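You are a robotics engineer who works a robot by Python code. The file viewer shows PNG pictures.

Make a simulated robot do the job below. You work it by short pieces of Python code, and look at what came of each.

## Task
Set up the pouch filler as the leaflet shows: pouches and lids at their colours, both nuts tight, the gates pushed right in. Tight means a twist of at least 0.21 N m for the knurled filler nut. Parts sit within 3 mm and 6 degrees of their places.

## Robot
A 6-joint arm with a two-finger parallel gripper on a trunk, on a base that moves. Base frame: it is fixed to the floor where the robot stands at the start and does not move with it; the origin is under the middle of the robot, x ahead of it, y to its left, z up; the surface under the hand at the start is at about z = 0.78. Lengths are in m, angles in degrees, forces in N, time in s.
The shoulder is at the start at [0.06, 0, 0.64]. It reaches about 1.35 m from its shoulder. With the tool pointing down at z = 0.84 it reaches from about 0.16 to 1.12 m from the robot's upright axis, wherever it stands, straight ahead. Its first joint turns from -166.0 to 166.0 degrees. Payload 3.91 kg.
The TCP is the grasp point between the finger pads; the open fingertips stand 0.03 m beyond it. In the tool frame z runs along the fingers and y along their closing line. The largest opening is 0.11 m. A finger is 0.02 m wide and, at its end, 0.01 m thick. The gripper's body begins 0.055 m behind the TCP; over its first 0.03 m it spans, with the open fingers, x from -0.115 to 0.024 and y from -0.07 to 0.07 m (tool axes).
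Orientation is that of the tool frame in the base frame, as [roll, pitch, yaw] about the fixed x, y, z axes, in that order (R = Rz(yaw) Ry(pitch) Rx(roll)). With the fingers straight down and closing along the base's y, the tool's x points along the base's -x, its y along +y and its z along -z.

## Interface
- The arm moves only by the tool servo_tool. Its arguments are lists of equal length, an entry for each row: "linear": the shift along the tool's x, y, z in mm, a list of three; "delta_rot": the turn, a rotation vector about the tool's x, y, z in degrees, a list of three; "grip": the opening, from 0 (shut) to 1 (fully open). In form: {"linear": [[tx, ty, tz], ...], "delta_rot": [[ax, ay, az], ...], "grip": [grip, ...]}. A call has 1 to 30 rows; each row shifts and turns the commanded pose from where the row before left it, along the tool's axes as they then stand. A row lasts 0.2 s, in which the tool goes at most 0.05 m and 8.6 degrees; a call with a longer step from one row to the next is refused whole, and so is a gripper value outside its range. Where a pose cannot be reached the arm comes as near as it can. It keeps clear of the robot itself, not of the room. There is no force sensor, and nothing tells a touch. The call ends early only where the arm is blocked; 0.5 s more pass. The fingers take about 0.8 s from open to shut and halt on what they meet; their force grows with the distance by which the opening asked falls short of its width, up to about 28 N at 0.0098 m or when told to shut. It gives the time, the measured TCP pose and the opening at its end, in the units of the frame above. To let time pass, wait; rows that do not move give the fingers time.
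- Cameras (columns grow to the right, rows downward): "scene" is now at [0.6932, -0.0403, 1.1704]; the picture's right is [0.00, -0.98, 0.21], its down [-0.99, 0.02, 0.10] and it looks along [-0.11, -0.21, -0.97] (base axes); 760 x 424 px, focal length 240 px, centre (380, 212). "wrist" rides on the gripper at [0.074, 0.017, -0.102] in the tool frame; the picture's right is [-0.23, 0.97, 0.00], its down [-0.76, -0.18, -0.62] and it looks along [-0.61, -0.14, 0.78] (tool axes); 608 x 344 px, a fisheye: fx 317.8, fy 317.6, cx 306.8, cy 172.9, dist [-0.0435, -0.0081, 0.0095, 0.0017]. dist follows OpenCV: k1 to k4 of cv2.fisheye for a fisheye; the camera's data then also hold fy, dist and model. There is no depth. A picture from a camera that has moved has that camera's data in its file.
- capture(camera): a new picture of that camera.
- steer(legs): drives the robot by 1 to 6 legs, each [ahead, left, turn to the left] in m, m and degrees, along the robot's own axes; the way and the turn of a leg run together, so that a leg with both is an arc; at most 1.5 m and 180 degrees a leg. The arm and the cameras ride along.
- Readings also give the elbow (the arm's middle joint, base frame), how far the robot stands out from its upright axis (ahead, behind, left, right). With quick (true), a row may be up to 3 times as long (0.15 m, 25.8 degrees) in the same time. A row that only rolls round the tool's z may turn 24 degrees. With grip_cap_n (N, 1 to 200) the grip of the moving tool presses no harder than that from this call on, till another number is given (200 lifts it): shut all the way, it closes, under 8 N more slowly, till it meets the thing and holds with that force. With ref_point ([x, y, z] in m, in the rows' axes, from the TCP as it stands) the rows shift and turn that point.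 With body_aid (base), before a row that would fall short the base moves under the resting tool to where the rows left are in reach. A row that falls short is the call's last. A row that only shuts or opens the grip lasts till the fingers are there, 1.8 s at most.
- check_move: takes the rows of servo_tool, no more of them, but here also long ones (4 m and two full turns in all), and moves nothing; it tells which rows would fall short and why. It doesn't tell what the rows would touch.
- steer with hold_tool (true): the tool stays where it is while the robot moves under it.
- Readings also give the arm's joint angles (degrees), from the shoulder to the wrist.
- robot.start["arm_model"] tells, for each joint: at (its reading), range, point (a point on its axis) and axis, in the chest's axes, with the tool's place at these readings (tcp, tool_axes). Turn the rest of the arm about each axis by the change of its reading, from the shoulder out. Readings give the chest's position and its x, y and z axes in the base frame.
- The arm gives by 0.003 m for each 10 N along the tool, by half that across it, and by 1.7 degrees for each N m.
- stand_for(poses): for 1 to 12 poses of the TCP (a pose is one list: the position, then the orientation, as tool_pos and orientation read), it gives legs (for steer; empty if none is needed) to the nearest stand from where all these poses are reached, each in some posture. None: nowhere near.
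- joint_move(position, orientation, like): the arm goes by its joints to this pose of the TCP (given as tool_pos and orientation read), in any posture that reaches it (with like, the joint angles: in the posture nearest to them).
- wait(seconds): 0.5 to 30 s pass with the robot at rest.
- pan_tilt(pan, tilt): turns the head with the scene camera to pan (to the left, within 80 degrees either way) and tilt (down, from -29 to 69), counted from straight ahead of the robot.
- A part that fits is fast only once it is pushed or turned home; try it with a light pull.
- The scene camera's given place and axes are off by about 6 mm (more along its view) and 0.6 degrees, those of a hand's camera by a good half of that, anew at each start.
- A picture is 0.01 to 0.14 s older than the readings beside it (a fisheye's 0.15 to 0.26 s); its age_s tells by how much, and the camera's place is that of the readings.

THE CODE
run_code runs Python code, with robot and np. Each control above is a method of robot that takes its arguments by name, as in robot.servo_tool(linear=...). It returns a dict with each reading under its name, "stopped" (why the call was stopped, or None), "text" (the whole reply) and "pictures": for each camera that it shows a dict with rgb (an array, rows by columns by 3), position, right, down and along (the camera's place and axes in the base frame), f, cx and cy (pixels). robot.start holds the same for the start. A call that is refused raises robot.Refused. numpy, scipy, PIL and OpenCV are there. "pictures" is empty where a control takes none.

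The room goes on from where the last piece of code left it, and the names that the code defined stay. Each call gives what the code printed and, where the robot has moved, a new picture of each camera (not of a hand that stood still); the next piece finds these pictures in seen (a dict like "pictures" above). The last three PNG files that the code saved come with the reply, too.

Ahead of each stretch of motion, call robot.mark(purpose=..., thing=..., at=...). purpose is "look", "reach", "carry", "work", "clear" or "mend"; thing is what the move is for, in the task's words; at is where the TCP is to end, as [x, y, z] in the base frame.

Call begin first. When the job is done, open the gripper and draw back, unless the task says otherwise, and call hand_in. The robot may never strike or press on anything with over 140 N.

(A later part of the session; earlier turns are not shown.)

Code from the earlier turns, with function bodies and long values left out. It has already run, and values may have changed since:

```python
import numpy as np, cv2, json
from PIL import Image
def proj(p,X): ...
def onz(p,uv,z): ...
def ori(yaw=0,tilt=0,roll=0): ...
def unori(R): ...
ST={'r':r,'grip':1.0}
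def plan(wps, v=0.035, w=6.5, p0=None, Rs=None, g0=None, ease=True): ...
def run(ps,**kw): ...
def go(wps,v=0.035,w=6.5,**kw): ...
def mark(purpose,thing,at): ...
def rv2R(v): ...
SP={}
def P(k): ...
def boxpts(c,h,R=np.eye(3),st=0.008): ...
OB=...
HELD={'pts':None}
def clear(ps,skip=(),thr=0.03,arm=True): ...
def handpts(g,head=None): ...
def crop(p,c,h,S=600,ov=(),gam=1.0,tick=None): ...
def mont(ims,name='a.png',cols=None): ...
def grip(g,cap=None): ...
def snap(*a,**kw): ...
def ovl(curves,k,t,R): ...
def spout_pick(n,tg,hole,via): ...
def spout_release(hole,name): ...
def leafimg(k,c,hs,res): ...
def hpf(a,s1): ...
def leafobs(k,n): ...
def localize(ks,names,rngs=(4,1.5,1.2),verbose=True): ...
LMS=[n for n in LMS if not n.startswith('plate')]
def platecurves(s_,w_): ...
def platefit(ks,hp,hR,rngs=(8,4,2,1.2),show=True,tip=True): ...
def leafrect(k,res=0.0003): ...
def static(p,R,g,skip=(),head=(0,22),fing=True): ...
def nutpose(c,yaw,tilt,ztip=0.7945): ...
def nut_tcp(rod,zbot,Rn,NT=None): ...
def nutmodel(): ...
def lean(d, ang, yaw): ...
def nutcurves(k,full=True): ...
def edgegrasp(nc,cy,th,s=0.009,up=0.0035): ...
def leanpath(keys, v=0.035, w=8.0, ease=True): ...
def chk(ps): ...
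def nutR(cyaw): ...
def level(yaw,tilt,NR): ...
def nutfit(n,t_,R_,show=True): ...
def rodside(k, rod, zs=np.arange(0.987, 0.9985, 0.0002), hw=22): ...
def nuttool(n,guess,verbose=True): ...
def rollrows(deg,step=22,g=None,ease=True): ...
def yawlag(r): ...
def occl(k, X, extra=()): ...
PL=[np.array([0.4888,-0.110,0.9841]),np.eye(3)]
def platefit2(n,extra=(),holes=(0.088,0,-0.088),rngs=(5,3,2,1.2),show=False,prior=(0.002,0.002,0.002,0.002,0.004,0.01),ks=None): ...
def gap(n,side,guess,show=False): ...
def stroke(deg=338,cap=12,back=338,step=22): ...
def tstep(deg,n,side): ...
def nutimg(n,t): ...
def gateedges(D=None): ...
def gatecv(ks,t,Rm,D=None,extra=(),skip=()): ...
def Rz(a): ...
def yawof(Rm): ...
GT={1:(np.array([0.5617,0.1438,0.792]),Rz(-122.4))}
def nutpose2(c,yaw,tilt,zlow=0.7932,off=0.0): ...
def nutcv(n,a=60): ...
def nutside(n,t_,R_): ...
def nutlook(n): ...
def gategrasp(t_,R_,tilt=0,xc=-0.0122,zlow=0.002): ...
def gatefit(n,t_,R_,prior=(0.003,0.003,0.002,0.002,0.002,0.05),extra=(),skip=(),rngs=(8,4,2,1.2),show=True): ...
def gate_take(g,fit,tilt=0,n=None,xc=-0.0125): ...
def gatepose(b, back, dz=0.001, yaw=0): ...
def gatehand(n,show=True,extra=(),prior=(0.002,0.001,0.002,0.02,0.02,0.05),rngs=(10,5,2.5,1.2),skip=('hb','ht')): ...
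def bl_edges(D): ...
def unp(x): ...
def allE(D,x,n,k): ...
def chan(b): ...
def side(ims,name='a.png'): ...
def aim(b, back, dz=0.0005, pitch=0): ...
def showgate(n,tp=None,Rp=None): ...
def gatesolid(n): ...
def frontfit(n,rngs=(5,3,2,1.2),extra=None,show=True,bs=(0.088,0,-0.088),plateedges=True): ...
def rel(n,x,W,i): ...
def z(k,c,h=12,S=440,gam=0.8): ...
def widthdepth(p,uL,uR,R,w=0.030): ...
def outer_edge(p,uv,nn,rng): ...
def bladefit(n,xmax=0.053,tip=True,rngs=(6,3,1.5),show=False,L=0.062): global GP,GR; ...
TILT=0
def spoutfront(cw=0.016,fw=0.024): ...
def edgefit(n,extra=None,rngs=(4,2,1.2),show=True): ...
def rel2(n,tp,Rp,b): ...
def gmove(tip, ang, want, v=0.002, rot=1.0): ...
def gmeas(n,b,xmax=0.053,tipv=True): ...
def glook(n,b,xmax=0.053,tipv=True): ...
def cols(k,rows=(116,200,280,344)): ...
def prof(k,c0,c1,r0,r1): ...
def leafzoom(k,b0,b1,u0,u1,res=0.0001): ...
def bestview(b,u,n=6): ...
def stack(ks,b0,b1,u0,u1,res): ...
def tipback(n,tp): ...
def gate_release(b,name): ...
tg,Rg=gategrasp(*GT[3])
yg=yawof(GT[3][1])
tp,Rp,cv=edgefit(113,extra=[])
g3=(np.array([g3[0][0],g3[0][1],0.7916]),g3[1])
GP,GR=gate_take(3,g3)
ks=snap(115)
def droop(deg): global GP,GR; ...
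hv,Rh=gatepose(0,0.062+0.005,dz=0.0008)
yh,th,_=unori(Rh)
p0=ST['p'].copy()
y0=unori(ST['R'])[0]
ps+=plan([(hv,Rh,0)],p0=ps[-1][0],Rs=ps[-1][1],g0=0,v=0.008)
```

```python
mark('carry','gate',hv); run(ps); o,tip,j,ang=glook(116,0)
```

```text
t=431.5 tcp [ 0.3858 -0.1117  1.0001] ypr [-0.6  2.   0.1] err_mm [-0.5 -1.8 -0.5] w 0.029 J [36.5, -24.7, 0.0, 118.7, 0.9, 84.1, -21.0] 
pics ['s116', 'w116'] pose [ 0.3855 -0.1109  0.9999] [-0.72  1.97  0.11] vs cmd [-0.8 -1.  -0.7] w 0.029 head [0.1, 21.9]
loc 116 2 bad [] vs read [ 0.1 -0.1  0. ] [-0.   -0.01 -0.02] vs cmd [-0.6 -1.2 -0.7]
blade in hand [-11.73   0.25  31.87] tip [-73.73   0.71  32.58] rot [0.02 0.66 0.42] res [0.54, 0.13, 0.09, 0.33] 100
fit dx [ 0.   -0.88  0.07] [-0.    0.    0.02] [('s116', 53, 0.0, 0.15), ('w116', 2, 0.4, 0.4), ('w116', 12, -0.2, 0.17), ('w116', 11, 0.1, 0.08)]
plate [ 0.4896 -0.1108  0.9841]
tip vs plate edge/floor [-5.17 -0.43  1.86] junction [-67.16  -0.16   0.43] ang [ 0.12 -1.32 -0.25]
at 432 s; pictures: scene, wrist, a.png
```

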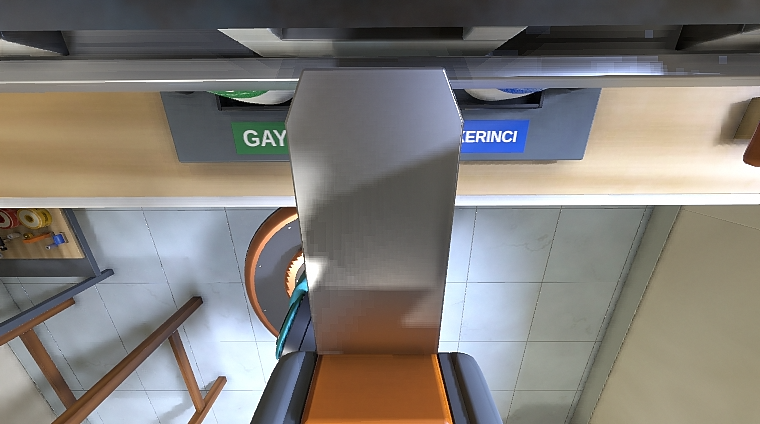

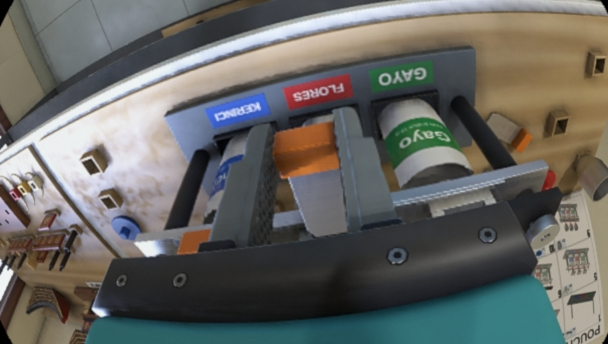

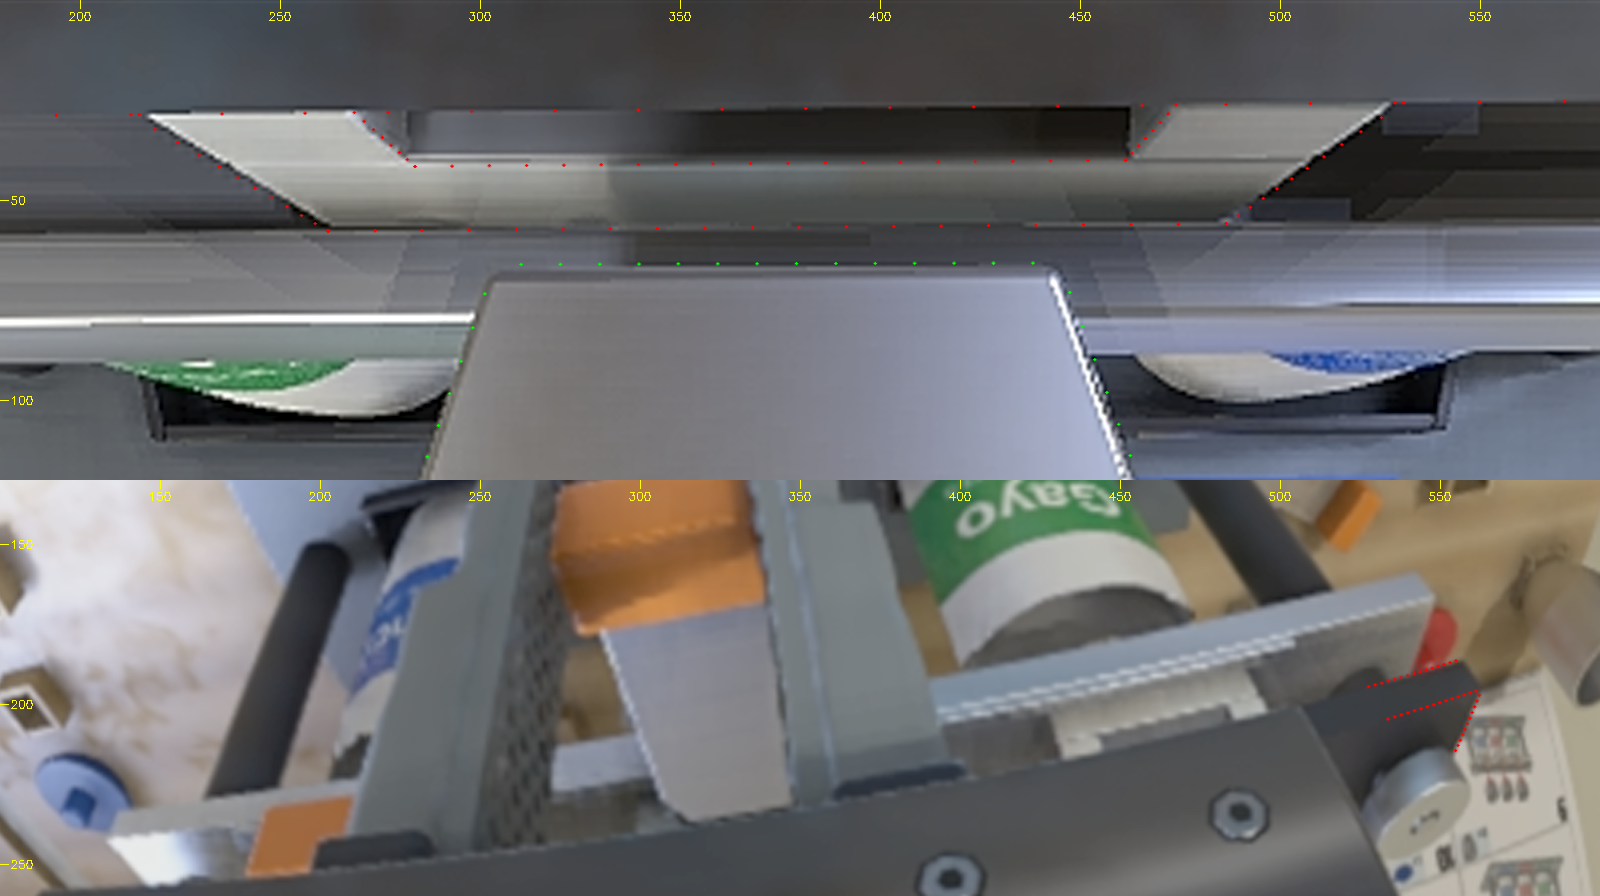

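```python
mont([z('s116',c) for c in[(288,124),(462,124),(304,70),(444,70),(318,348),(438,348),(282,38),(462,37)]],'a.png',4)
bladefit(116,tip=False,xmax=0.052); tp,Rp,cv=edgefit(116); o,tip,j,ang=rel2(116,tp,Rp,0)
```

```text
blade in hand [-12.28   0.23  31.95] tip [-74.27   0.85  32.17] rot [-0.01  0.2   0.57] res [0.26, 0.09, 0.0, 0.22] 80
fit dx [ 0.   -0.88  0.07] [-0.    0.    0.02] [('s116', 53, 0.0, 0.15), ('w116', 2, 0.4, 0.4), ('w116', 12, -0.2, 0.17), ('w116', 11, 0.1, 0.08)]
tip vs plate edge/floor [-4.64 -0.29  2.29] junction [-66.61  -0.18   0.36] ang [ 0.08 -1.78 -0.1 ]
at 432 s; pictures: a.png
```

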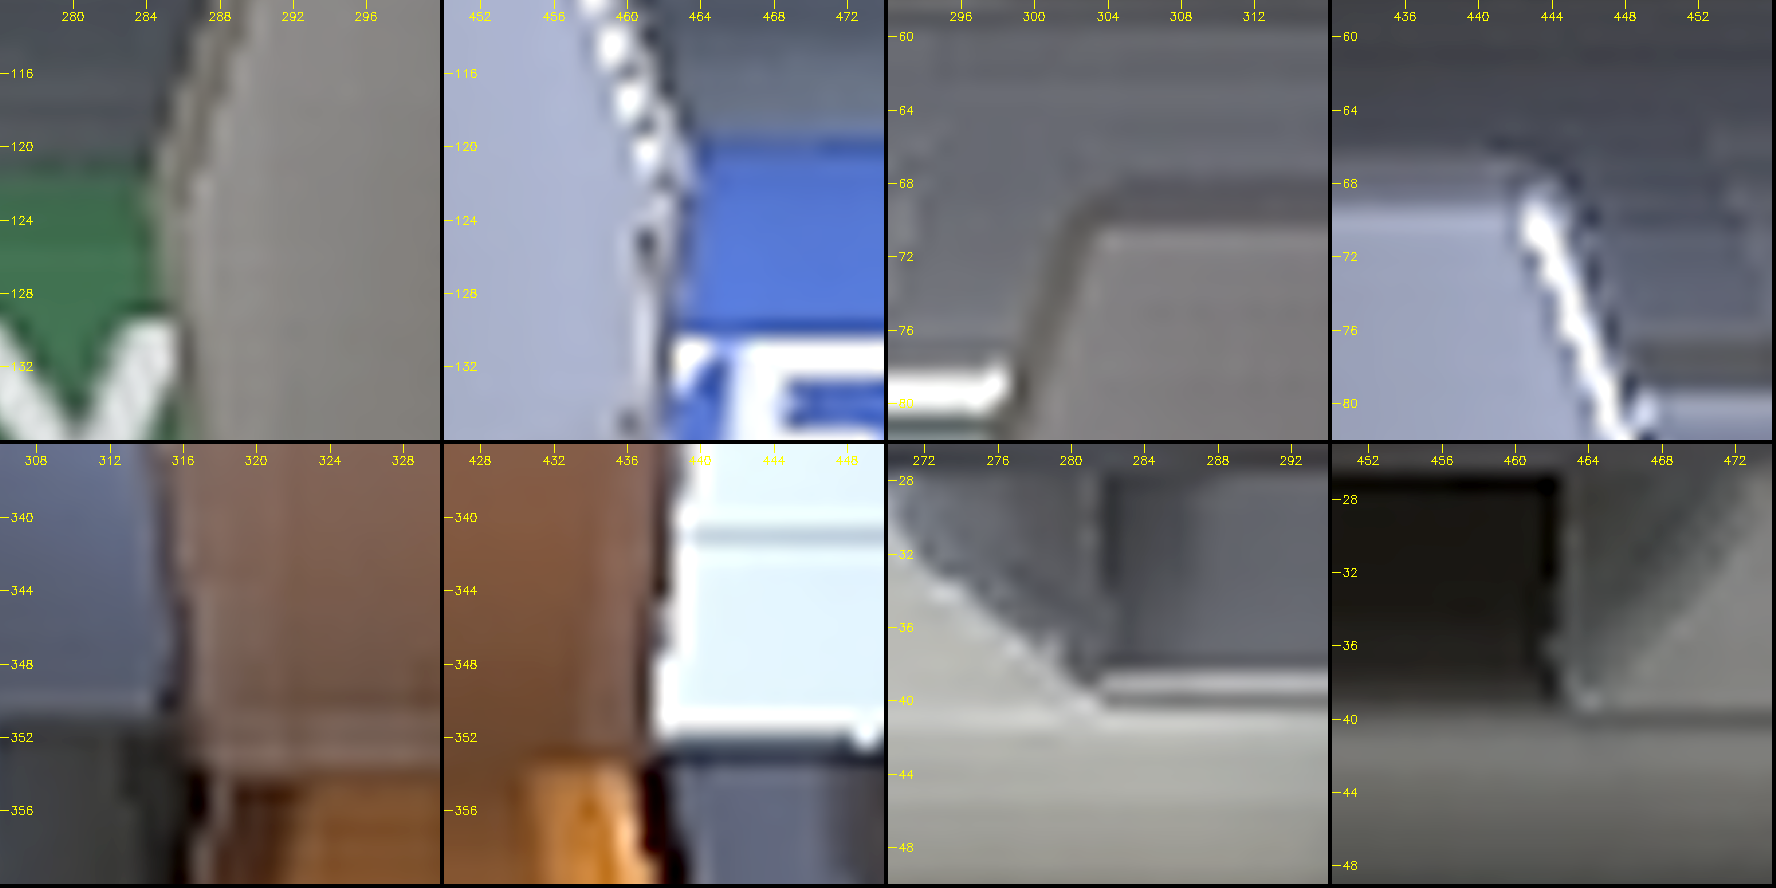

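```python
p=P('s116'); D_=np.diag([1,1,-1.])
print(widthdepth(p,(284.7,128),(463.0,128),D_),widthdepth(p,(316.0,348),(437.5,348),D_))
print('model',(SP[116][0]+(GP+np.array([[0.0525,0,0.0045],[0.001,0,0.0045]])@GR.T)@SP[116][1].T).round(4))
for w_ in(0.0316,0.032):
    print(w_,widthdepth(p,(281.6,38.5),(462.6,37.5),D_,w_).round(4),widthdepth(P('s107'),(281.3,42),(453.4,40.5),D_,w_).round(4))
print(onz(p,(372,67.3),0.9745),onz(p,(372,39.9),0.9681),onz(p,(372,27.0),0.9741))
mont([z('s108',c) for c in[(290,58),(466,58)]]+[z('s107',c) for c in[(281,40),(454,40)]],'a.png',4)
```

```text
[ 0.45122791 -0.11097773  0.97466851] [ 0.39993547 -0.11090194  0.97262214]
model [[ 0.4513 -0.111   0.9746]
 [ 0.3999 -0.1109  0.973 ]]
0.0316 [ 0.4661 -0.1107  0.9679] [ 0.4666 -0.1977  0.9676]
0.032 [ 0.4662 -0.1107  0.9673] [ 0.4668 -0.1977  0.967 ]
[ 0.46020241 -0.11084364  0.9745    ] [ 0.46571262 -0.11071661  0.9681    ] [ 0.46560065 -0.11092127  0.9741    ]
at 432 s; pictures: a.png
```

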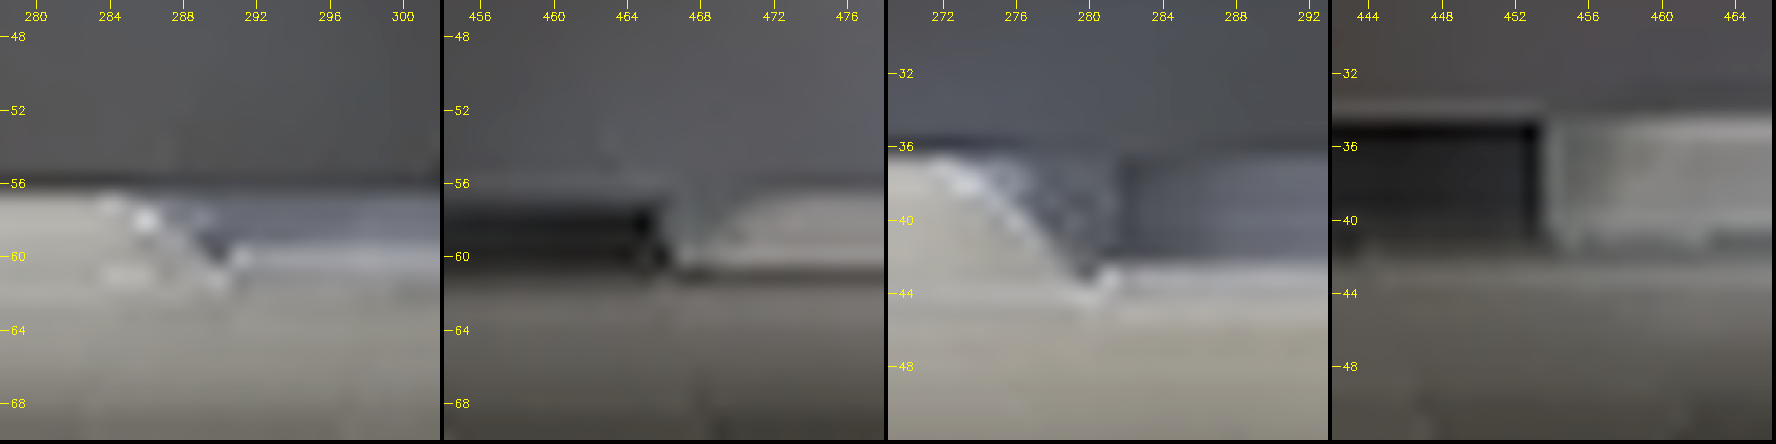

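```python
GP=GP+[0.00075,0,0]; o,tip,j,ang=rel2(116,tp,Rp,0); tip[2]+=0.0001
pa,Ra=gmove(tip,ang,[-0.0014,0.0001,0.0005]); print((pa-ST['p'])*1000)
mark('work','gate',gatepose(0,0.0065)[0]); go([(pa,Ra,0)],v=0.002,w=1)
def glook2(n,b):
    ks=snap(n); localize(ks,LMS); tp,Rp,cv=edgefit(n); print('plate',tp.round(4)); o,tip,j,ang=rel2(n,tp,Rp,b)
    ch=tp+np.vstack([c[0] for c in chan(b)])@Rp.T; T,R=SP[n]; ge=T+(GP+np.vstack([e[1][0] for e in gateedges()])@GR.T)@R.T
    r0=int(np.clip(proj(P(ks[0]),o)[1],60,360))
    Image.fromarray(np.vstack([crop(ks[0],(380,r0),(200,60),1600,[ch,ge],gam=0.8),crop(ks[1],(350,195),(250,65),1600,[ovl(cv,ks[1],tp,Rp)] if any(k==ks[1] for k,_ in cv) else [],gam=0.7)])).save('a.png')
    return o,tip,j,ang
o,tip,j,ang=glook2(117,0); print(cols('s116',(200,280,344)),cols('s117',(200,280,344)))
```

```text
tip vs plate edge/floor [-5.39 -0.28  2.26] junction [-67.36  -0.18   0.34] ang [ 0.08 -1.78 -0.1 ]
[4.94598547 0.29325396 0.44138898]
t=433.0 tcp [ 0.3912 -0.1105  1.0008] ypr [-0.3  0.1 -0.4] err_mm [-0.  -1.  -0.3] w 0.029 J [35.4, -23.6, 0.0, 118.0, -0.3, 85.4, -20.2] 
pics ['s117', 'w117'] pose [ 0.3917 -0.1095  1.0005] [-0.34  0.16 -0.38] vs cmd [ 0.4  0.  -0.6] w 0.029 head [0.1, 21.9]
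loc 117 3 bad [] vs read [-0.1 -0.1 -0.1] [-0.01  0.01  0.  ] vs cmd [ 0.4 -0.  -0.7]
fit dx [ 0.26 -0.49 -0.14] [-0.    0.01 -0.02] [('s117', 39, -0.0, 0.12), ('s117', 48, 0.0, 0.12), ('w117', 13, -0.0, 0.06), ('w117', 11, 0.0, 0.08)]
plate [ 0.4899 -0.1104  0.9839]
tip vs plate edge/floor [-0.65  1.    0.49] junction [-62.65   0.63   0.53] ang [-0.4   0.04  0.34]
[[297.12, 454.49], [307.27, 445.52], [316.07, 438.44]] [[297.32, 454.57], [308.08, 445.58], [315.52, 438.52]]
at 434 s; pictures: scene, wrist, a.png
```

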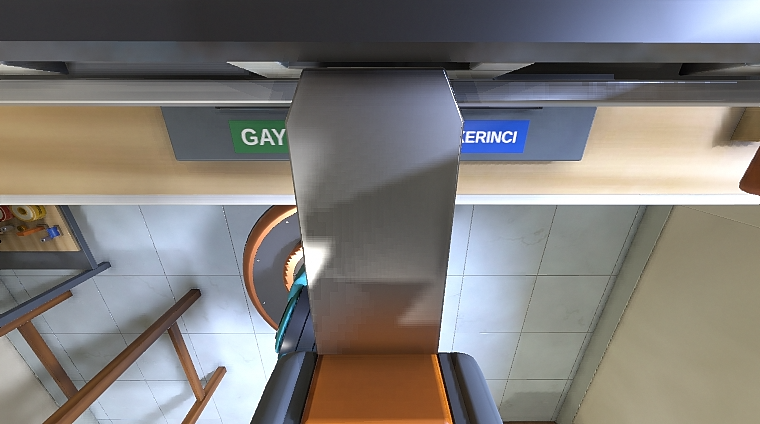

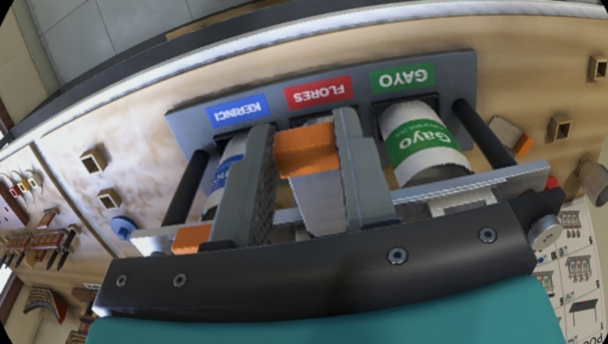

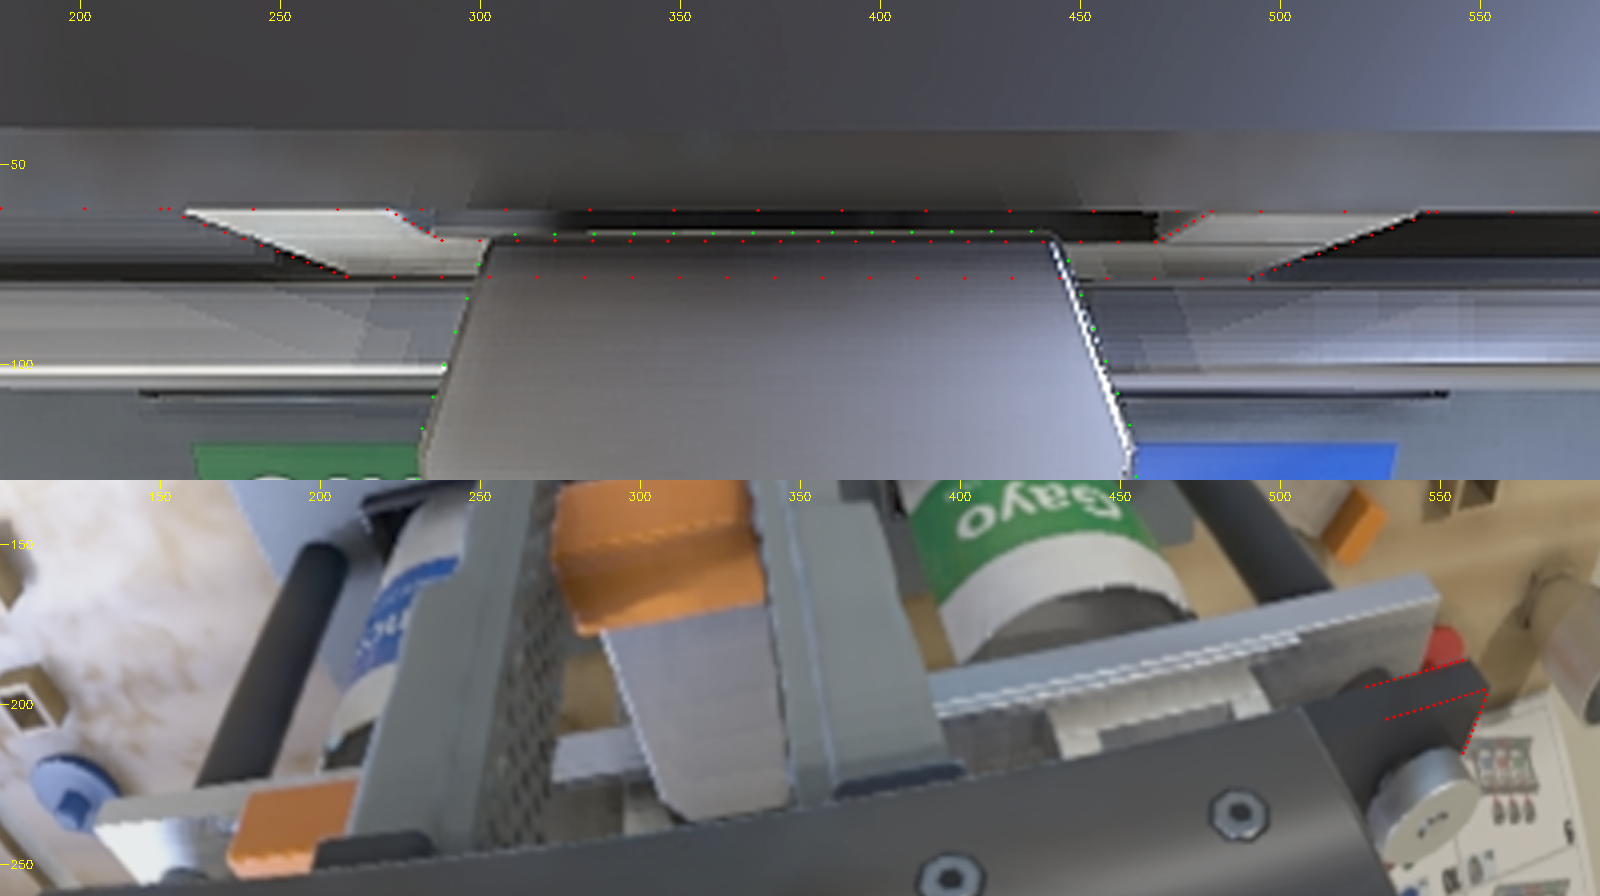

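```python
p0=ST['p'].copy(); go([(p0+[0.0028,-0.0005,0],None,0)],v=0.0015)
o,tip,j,ang=glook2(118,0)
print(prof('s118',150,170,30,120))
```

```text
t=434.3 tcp [ 0.3934 -0.1098  1.0015] ypr [-0.3 -0.1 -0.3] err_mm [-0.6  0.2  0.4] w 0.029 J [35.3, -23.4, 0.0, 117.7, -0.3, 85.5, -20.0] 
pics ['s118', 'w118'] pose [ 0.3935 -0.1093  1.0012] [-0.35 -0.06 -0.35] vs cmd [-0.5  0.7  0.1] w 0.029 head [0.1, 21.9]
loc 118 3 bad [] vs read [ 0.1 -0.2 -0. ] [-0.01  0.   -0.01] vs cmd [-0.4  0.6  0. ]
fit dx [ 0.06 -0.55  0.11] [-0.    0.05 -0.01] [('s118', 42, -0.1, 0.14), ('s118', 44, 0.0, 0.1), ('w118', 4, 0.1, 0.07), ('w118', 13, -0.1, 0.12), ('w118', 11, 0.1, 0.11)]
plate [ 0.4897 -0.1104  0.9841]
tip vs plate edge/floor [1.42 1.12 0.73] junction [-60.58   0.81   0.97] ang [-0.36  0.22  0.29]
[(np.float64(63.46), 27), (np.float64(77.18), -10), (np.float64(80.23), -6), (np.float64(82.3), -6), (np.float64(83.85), -7), (np.float64(86.44), -8), (np.float64(90.54), 24), (np.float64(93.86), 20), (np.float64(100.95), 3), (np.float64(110.65), 30), (np.float64(114.07), -30)]
at 435 s; pictures: scene, wrist, a.png
```

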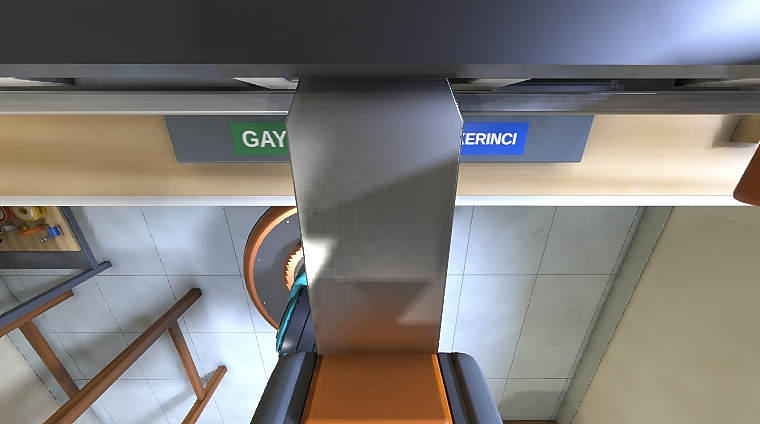

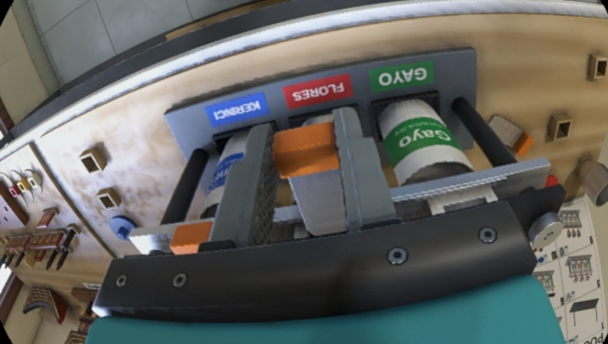

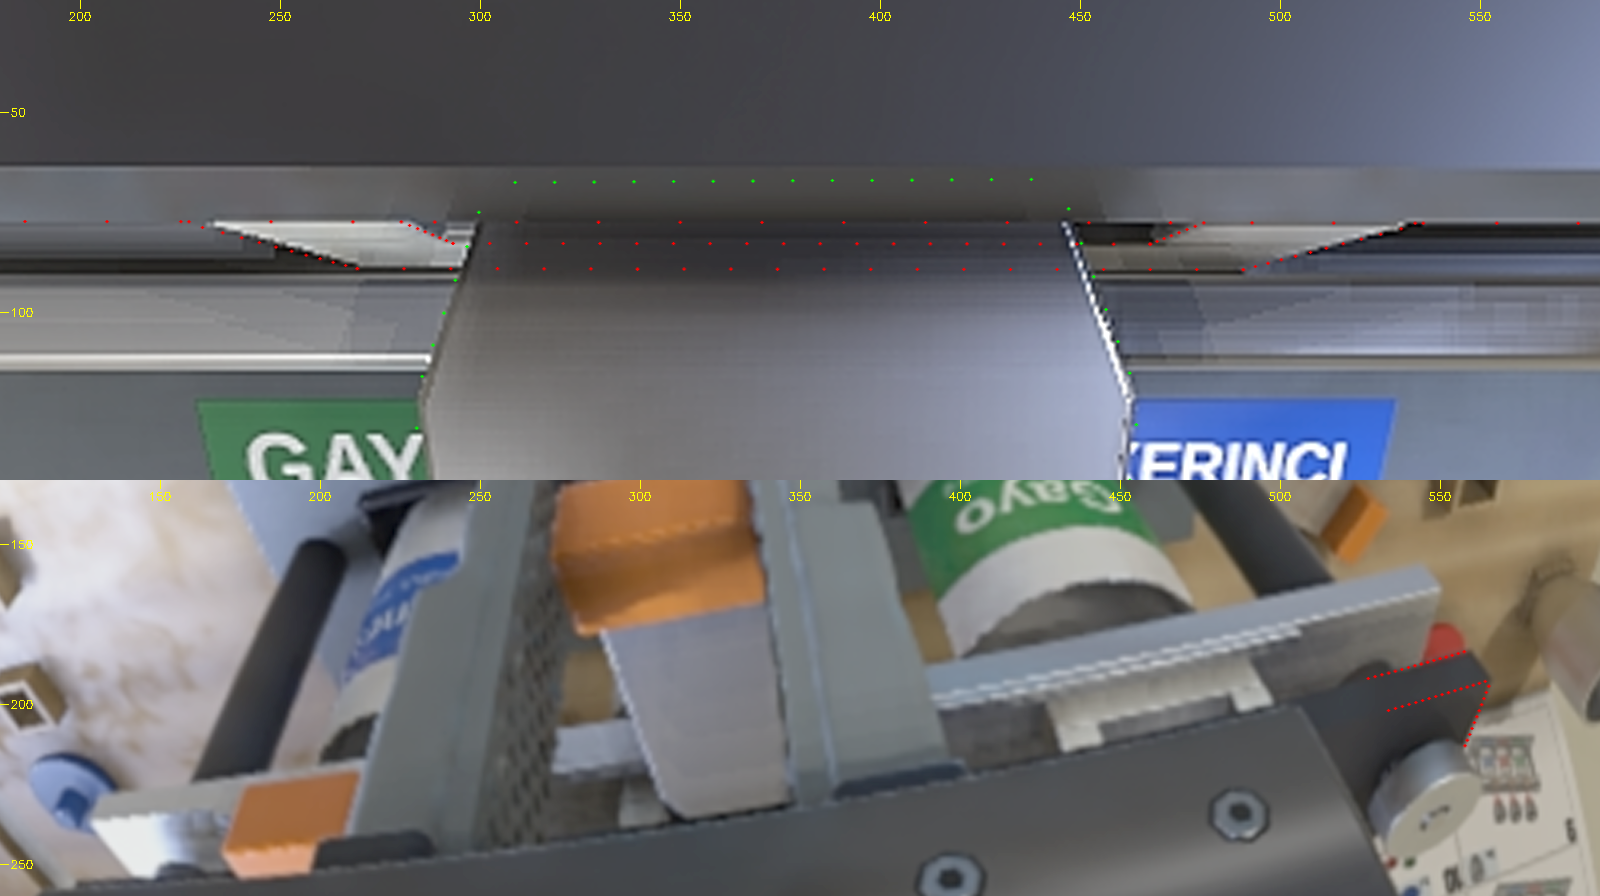

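```python
p0=ST['p'].copy(); go([(p0+[0.004,-0.001,-0.0003],None,0,0.003),(p0+[0.028,-0.0011,-0.0004],None,0,0.007)])
ks=snap(119); localize(ks,LMS); tp,Rp,cv=edgefit(119); print(tp); o,tip,j,ang=rel2(119,tp,Rp,0)
```

```text
t=436.3 tcp [ 0.4212 -0.1126  1.0013] ypr [-0.3 -0.2 -0.3] err_mm [-0.8 -1.4  0.6] w 0.029 J [34.1, -20.7, 0.0, 115.9, -0.3, 84.7, -19.0] 
pics ['s119', 'w119'] pose [ 0.4209 -0.1116  1.001 ] [-0.3  -0.11 -0.3 ] vs cmd [-1.1 -0.5  0.3] w 0.029 head [0.1, 21.9]
loc 119 4 bad [] vs read [0.1 0.1 0.2] [ 0.02 -0.02  0.  ] vs cmd [-1.1 -0.4  0.5]
fit dx [-0.05 -0.34  0.26] [-0.01 -0.04  0.  ] [('s119', 57, -0.0, 0.13), ('s119', 14, 0.7, 0.66), ('w119', 19, 0.0, 0.1), ('w119', 90, -0.0, 0.13), ('w119', 10, 0.1, 0.14)]
[ 0.48955196 -0.1102362   0.9842568 ]
tip vs plate edge/floor [28.85 -0.95  0.64] junction [-33.15  -1.33   1.01] ang [-0.28  0.34  0.35]
at 437 s; pictures: scene, wrist
```

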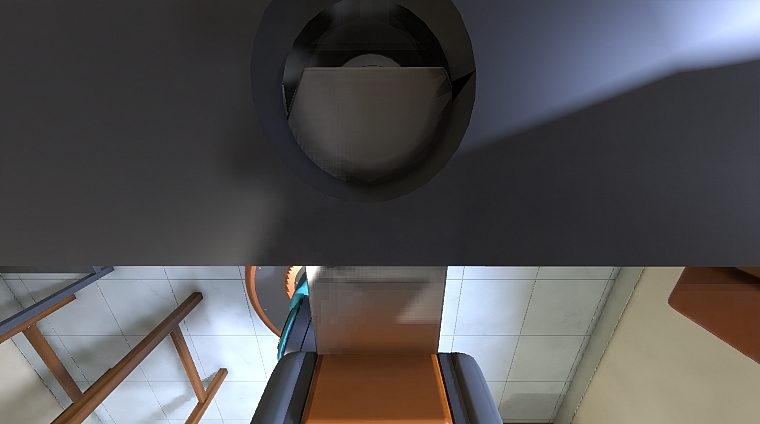

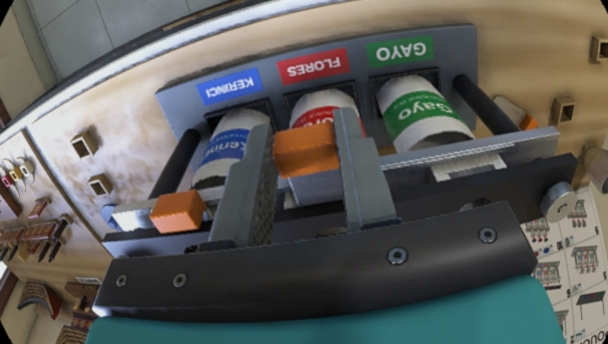

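```python
p0=ST['p'].copy(); go([(p0+[0.004,0.0006,-0.0003],None,0,0.004),(p0+[0.0258,0.0007,-0.0005],None,0,0.007)])
ks=snap(120); localize(ks,LMS); tp,Rp,cv=edgefit(120); print(tp); o,tip,j,ang=rel2(120,tp,Rp,0); tipback(120,tp)
```

```text
t=438.3 tcp [ 0.4474 -0.1114  0.9997] ypr [-0.2  0.2 -0.4] err_mm [-0.4 -1.  -0.5] w 0.029 J [32.9, -18.3, 0.0, 114.3, -0.2, 83.6, -17.6] 
pics ['s120', 'w120'] pose [ 0.4477 -0.1109  0.9999] [-0.32  0.2  -0.37] vs cmd [-0.1 -0.4 -0.3] w 0.029 head [0.1, 21.9]
loc 120 5 bad [] vs read [ 0.  -0.1 -0.1] [-0.01  0.   -0.01] vs cmd [-0.1 -0.6 -0.4]
fit dx [ 0.39 -0.28  0.06] [ 0.   -0.02  0.02] [('s120', 69, 0.0, 0.12), ('s120', 29, -0.1, 0.14), ('s120', 26, 0.3, 0.4), ('w120', 102, 0.2, 0.2), ('w120', 97, -0.1, 0.16), ('w120', 8, 0.4, 0.44), ('w120', 13, 0.1, 0.29), ('w120', 8, -0.1, 0.1), ('w120', 12, -0.2, 0.16), ('w120', 9, 0.1, 0.15), ('w120', 8, -0.1, 0.06)]
[ 0.48998815 -0.11018316  0.98406288]
tip vs plate edge/floor [55.34 -0.56 -0.17] junction [-6.66 -0.89 -0.14] ang [-0.39  0.03  0.31]
edges [(46.32, -4, 34.13), (49.6, -12, 33.71), (52.06, 4, 33.4), (55.13, -4, 33.0), (57.58, -11, 32.68), (61.16, 11, 32.21), (63.69, 10, 31.87), (66.26, 24, 31.53), (69.71, -5, 31.06), (72.92, -3, 30.62)]
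at 439 s; pictures: scene, wrist
```

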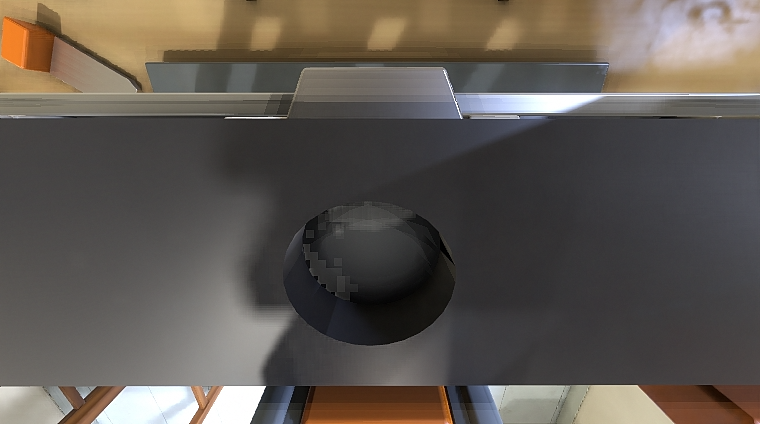

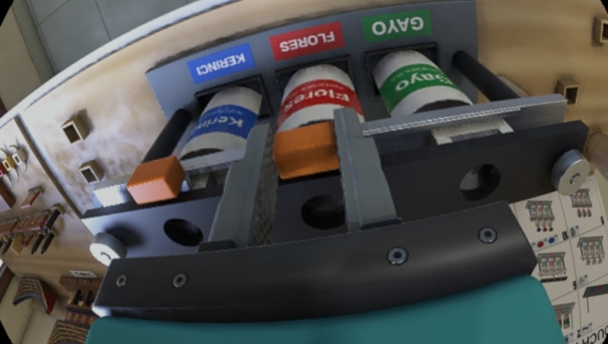

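```python
gate_release(0,'gM'); TILT=10
p0=ST['p'].copy(); y0=unori(ST['R'])[0]; tg,Rg=gategrasp(*GT[1],TILT); yg=yawof(GT[1][1]); bk=-GT[1][1][:,0]
ps=leanpath([(p0,yg+180,0,y0,0.40),(p0+[0,0.002,0.05],yg+180,0,y0-2,0.42),(np.array([0.53,0.07,1.06]),yg+180,4,-60,0.42),(tg+0.035*bk+[0,0,0.14],yg+180,TILT,yg+5,0.42),(tg+0.016*bk+[0,0,0.06],yg+180,TILT,yg,0.42),(tg+0.004*bk+[0,0,0.030],yg+180,TILT,yg,0.42)])
clear(ps+plan([(tg,Rg,0.42)],p0=ps[-1][0],Rs=Rg,g0=0.42))
```

```text
t=439.4 tcp [ 0.4474 -0.1114  0.9996] ypr [-0.2  0.2 -0.4] err_mm [-0.4 -1.  -0.6] w 0.0438 J [32.8, -18.3, 0.0, 114.3, -0.3, 83.6, -17.6] 
rows 22 endq [ -3.   0. 116.  -7.  71. 143.] fing-table 2@21; fing-gM 7@0; fing-plate 7@0; fing-gate1h 8@21; fing-gate1 9@21; fing-gMb 9@0; fing-sp2 9@0; head-rail 14@21; fing-holderA 16@21; fing-rail 18@0; fing-holderB 20@21; head-plate 22@20; fing-nutL 29@6
at 439 s; pictures: scene, wrist
```

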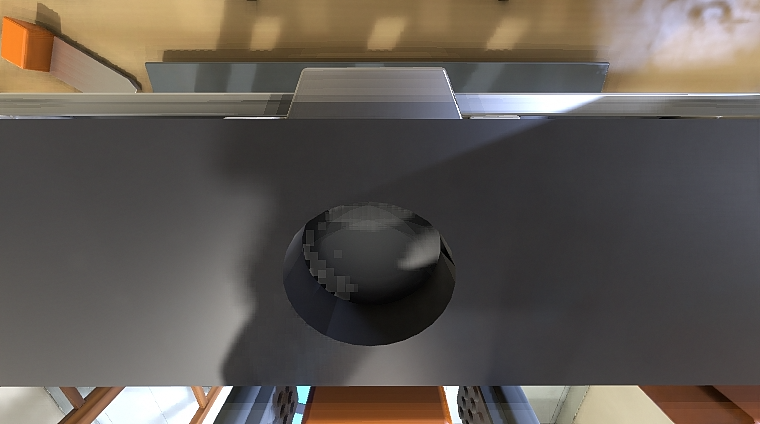

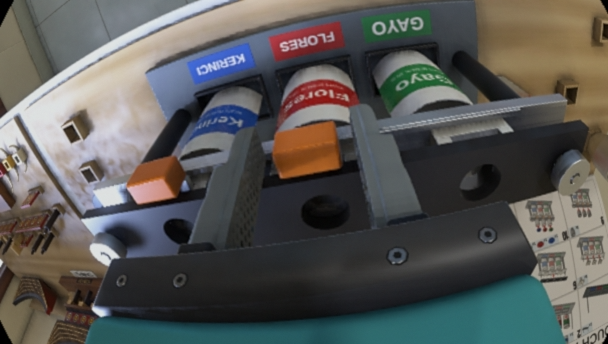

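```python
_hp=handpts
def handpts(g,head=None):
    H=_hp(g,head); H['neck']=boxpts([-0.075,0,-0.125],[0.040,0.034,0.04]); return H
ps=leanpath([(p0,yg+180,0,y0,0.40),(p0+[0,0.002,0.05],yg+180,0,y0-2,0.42),(np.array([0.53,0.07,1.06]),yg+180,4,-60,0.42),(tg+0.04*bk+[0,0,0.14],yg+180,TILT,yg+5,0.42),(tg+0.022*bk+[0,0,0.06],yg+180,TILT,yg,0.42),(tg+0.010*bk+[0,0,0.028],yg+180,TILT,yg,0.42)])
clear(ps+plan([(tg+[0,0,0.012],Rg,0.42),(tg,Rg,0.42)],p0=ps[-1][0],Rs=Rg,g0=0.42))
mark('reach','gate',tg); run(ps); ks=snap(121); localize(ks,LMS)
g1=gatefit(121,*GT[1],skip=('ht',))
```

```text
rows 23 endq [ -3.   0. 116.  -7.  71. 143.] fing-table 2@22; fing-gM 7@0; fing-plate 7@0; fing-gate1h 8@22; fing-gate1 9@22; fing-gMb 9@0; fing-sp2 9@0; head-rail 12@21; neck-rail 13@21; fing-holderA 16@22; fing-rail 18@0; fing-holderB 19@20; neck-plate 20@21; head-plate 28@21; fing-nutL 29@6
t=444.1 tcp [0.5754 0.1647 0.8518] ypr [-1.226e+02  1.020e+01 -1.000e-01] err_mm [ 0.2 -1.5 -1.6] w 0.0459 J [-3.7, -0.2, 0.0, 113.8, -6.6, 74.3, 143.3] 
pics ['s121', 'w121'] pose [0.5767 0.1651 0.852 ] [-1.225e+02  1.021e+01 -3.000e-02] vs cmd [ 1.5 -1.1 -1.4] w 0.0459 head [0.1, 21.9]
loc 121 0 bad [] vs read [0. 0. 0.] [0. 0. 0.] vs cmd [ 1.5 -1.1 -1.4]
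gate [0.5609 0.1423 0.7906] yaw -122.87 tip z 0.7906 roll 0.00
at 445 s; pictures: scene, wrist, a.png
```

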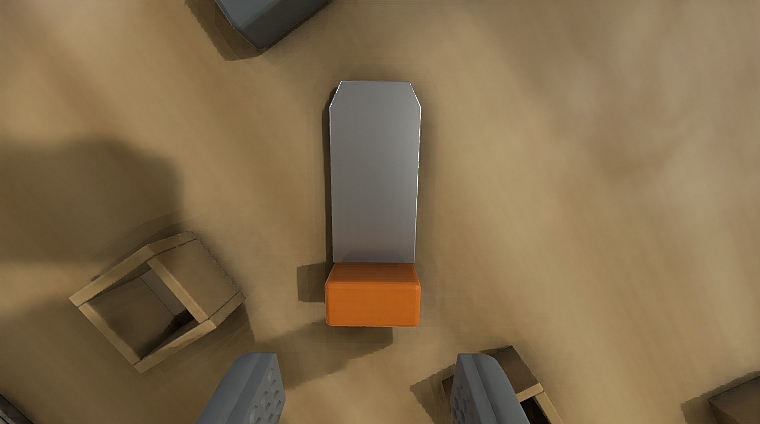

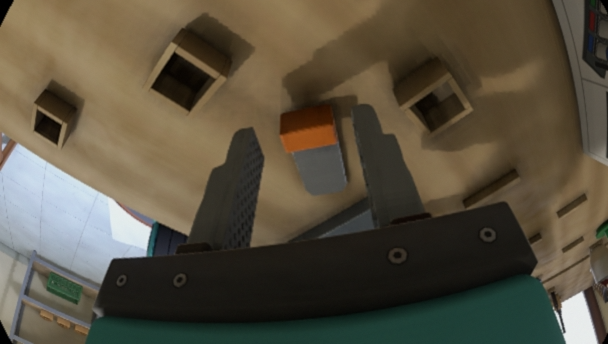

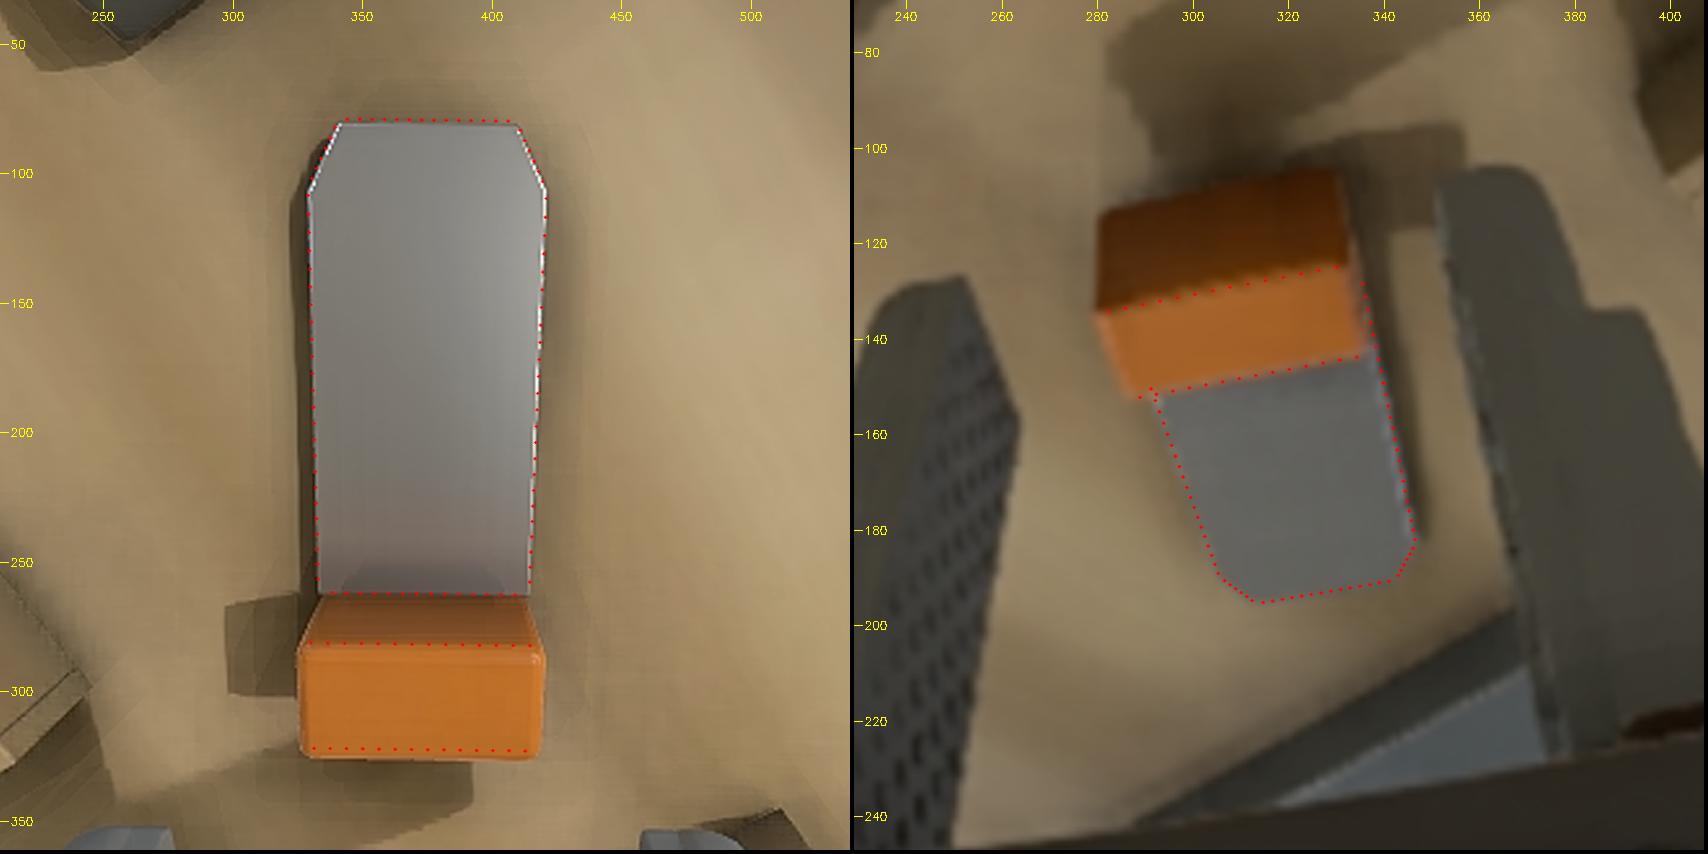

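```python
g1=(np.array([g1[0][0],g1[0][1],0.7912]),g1[1])
GP,GR=gate_take(1,g1,TILT,xc=-0.009); ks=snap(122); P(ks[0]); bladefit(122)
HELD['pts']=np.vstack([GP+boxpts([0.031,0,0.0025],[0.031,0.015,0.0025])@GR.T,GP+boxpts([-0.007,0,0.01],[0.007,0.015,0.01])@GR.T])
droop(0.4)
PL[0]=np.array([0.4898,-0.1103,0.9840]); PL[1]=Rz(-0.08)
hv,Rh=gatepose(0.088,0.062+0.005,dz=0.0008); yh,th,_=unori(Rh); print(hv,unori(Rh)); p0=ST['p'].copy(); y0=unori(ST['R'])[0]
ps=leanpath([(p0,y0+180,TILT,y0,0),(p0+0.014*bk+[0,0,0.03],y0+180,TILT,y0,0),(p0+0.04*bk+[0,0,0.13],y0+186,TILT,y0+6,0),(np.array([0.54,0.14,1.06]),100,TILT,-80,0),(np.array([0.43,0.03,1.07]),155,TILT,-25,0),(hv+[-0.006,0.002,0.05],180+yh,th,yh,0),(hv+[-0.006,0,0.012],180+yh,th,yh,0)],v=0.035,w=7.5)
ps+=plan([(hv,Rh,0)],p0=ps[-1][0],Rs=ps[-1][1],g0=0,v=0.008)
clear(ps); chk(ps)
```

```text
err [ 1.5 -1.1 -1.4] -0.07
t=445.7 tcp [0.5664 0.1553 0.8251] ypr [-1.23e+02  1.04e+01  1.00e-01] err_mm [-0.7 -0.  -0.8] w 0.043 J [-3.0, -0.4, 0.0, 117.0, -6.9, 71.3, 143.6] 
t=446.7 tcp [0.5666 0.155  0.8251] ypr [-1.229e+02  1.020e+01  1.000e-01] err_mm [-0.5 -0.3 -0.8] w 0.0291 J [-3.0, -0.4, 0.0, 117.0, -6.8, 71.3, 143.4] 
pics ['s122', 'w122'] pose [0.5676 0.1547 0.8257] [-122.94   10.2    -0.  ] vs cmd [ 0.5 -0.6 -0.1] w 0.0291 head [0.1, 21.9]
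blade in hand [-7.55  0.23 35.9 ] tip [-68.52   1.34  47.08] rot [0.02 0.38 1.03] res [0.1, 0.26, 0.23, 0.25] 100
[ 0.38488318 -0.0221178   1.00270857] [-1.1066463  10.78398969 -0.0205057 ]
rows 25 endq [ 22. -30. 122.   1.  77.  -6.] held-plate 4@24; held-sp1 4@24; held-table 7@0; held-rail 8@24; fing-table 10@0; neck-rail 13@0; head-rail 13@0; neck-plate 21@0; held-base 22@0; head-plate 27@1
every row is in reach
at 447 s; pictures: scene, wrist
```

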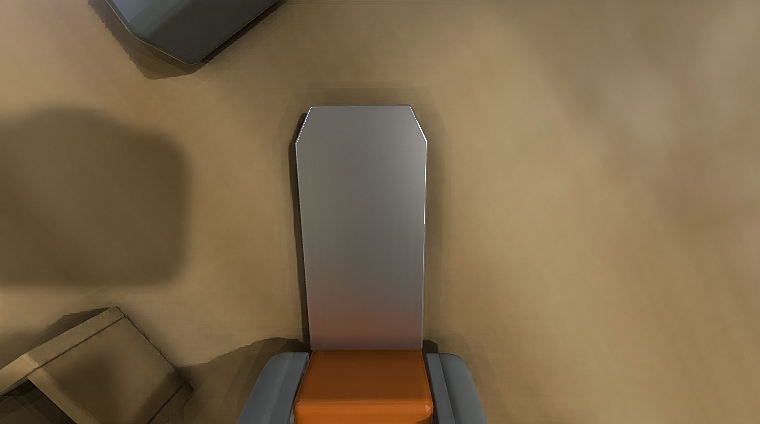

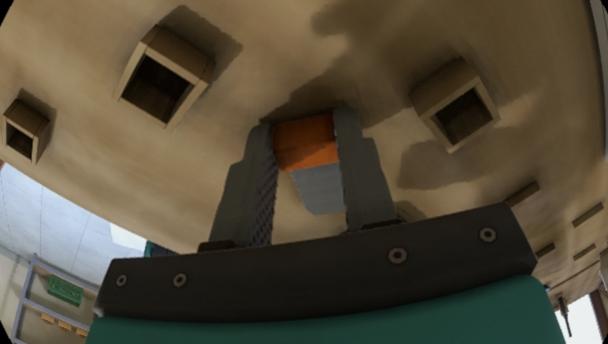

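```python
mark('carry','gate',hv); run(ps); o,tip,j,ang=glook(123,0.088)
```

```text
t=453.0 tcp [ 0.3841 -0.0224  1.002 ] ypr [-1.1 11.1 -0.2] err_mm [-0.8 -0.3 -0.7] w 0.0291 J [22.2, -30.3, 0.0, 122.2, 1.0, 77.1, -6.3] 
pics ['s123', 'w123'] pose [ 0.3842 -0.0221  1.0021] [-1.18 11.06 -0.24] vs cmd [-0.7  0.1 -0.6] w 0.0291 head [0.1, 21.9]
loc 123 3 bad [] vs read [ 0.3  0.  -0.1] [-0.   -0.01  0.01] vs cmd [-0.4  0.1 -0.6]
blade in hand [-7.73  0.26 36.01] tip [-68.77   1.2   46.86] rot [-0.01  0.07  0.87] res [0.28, 0.15, 0.2, 0.11] 100
fit dx [-0.12 -0.57  0.11] [ 0.    0.02 -0.  ] [('s123', 63, -0.0, 0.13), ('s123', 79, 0.0, 0.14), ('w123', 15, 0.4, 0.37), ('w123', 15, -0.1, 0.1), ('w123', 8, 0.2, 0.15)]
plate [ 0.4897 -0.1109  0.9841]
tip vs plate edge/floor [-4.83  0.23  1.17] junction [-66.82   0.51   0.08] ang [-0.27 -1.01 -0.25]
at 453 s; pictures: scene, wrist, a.png
```

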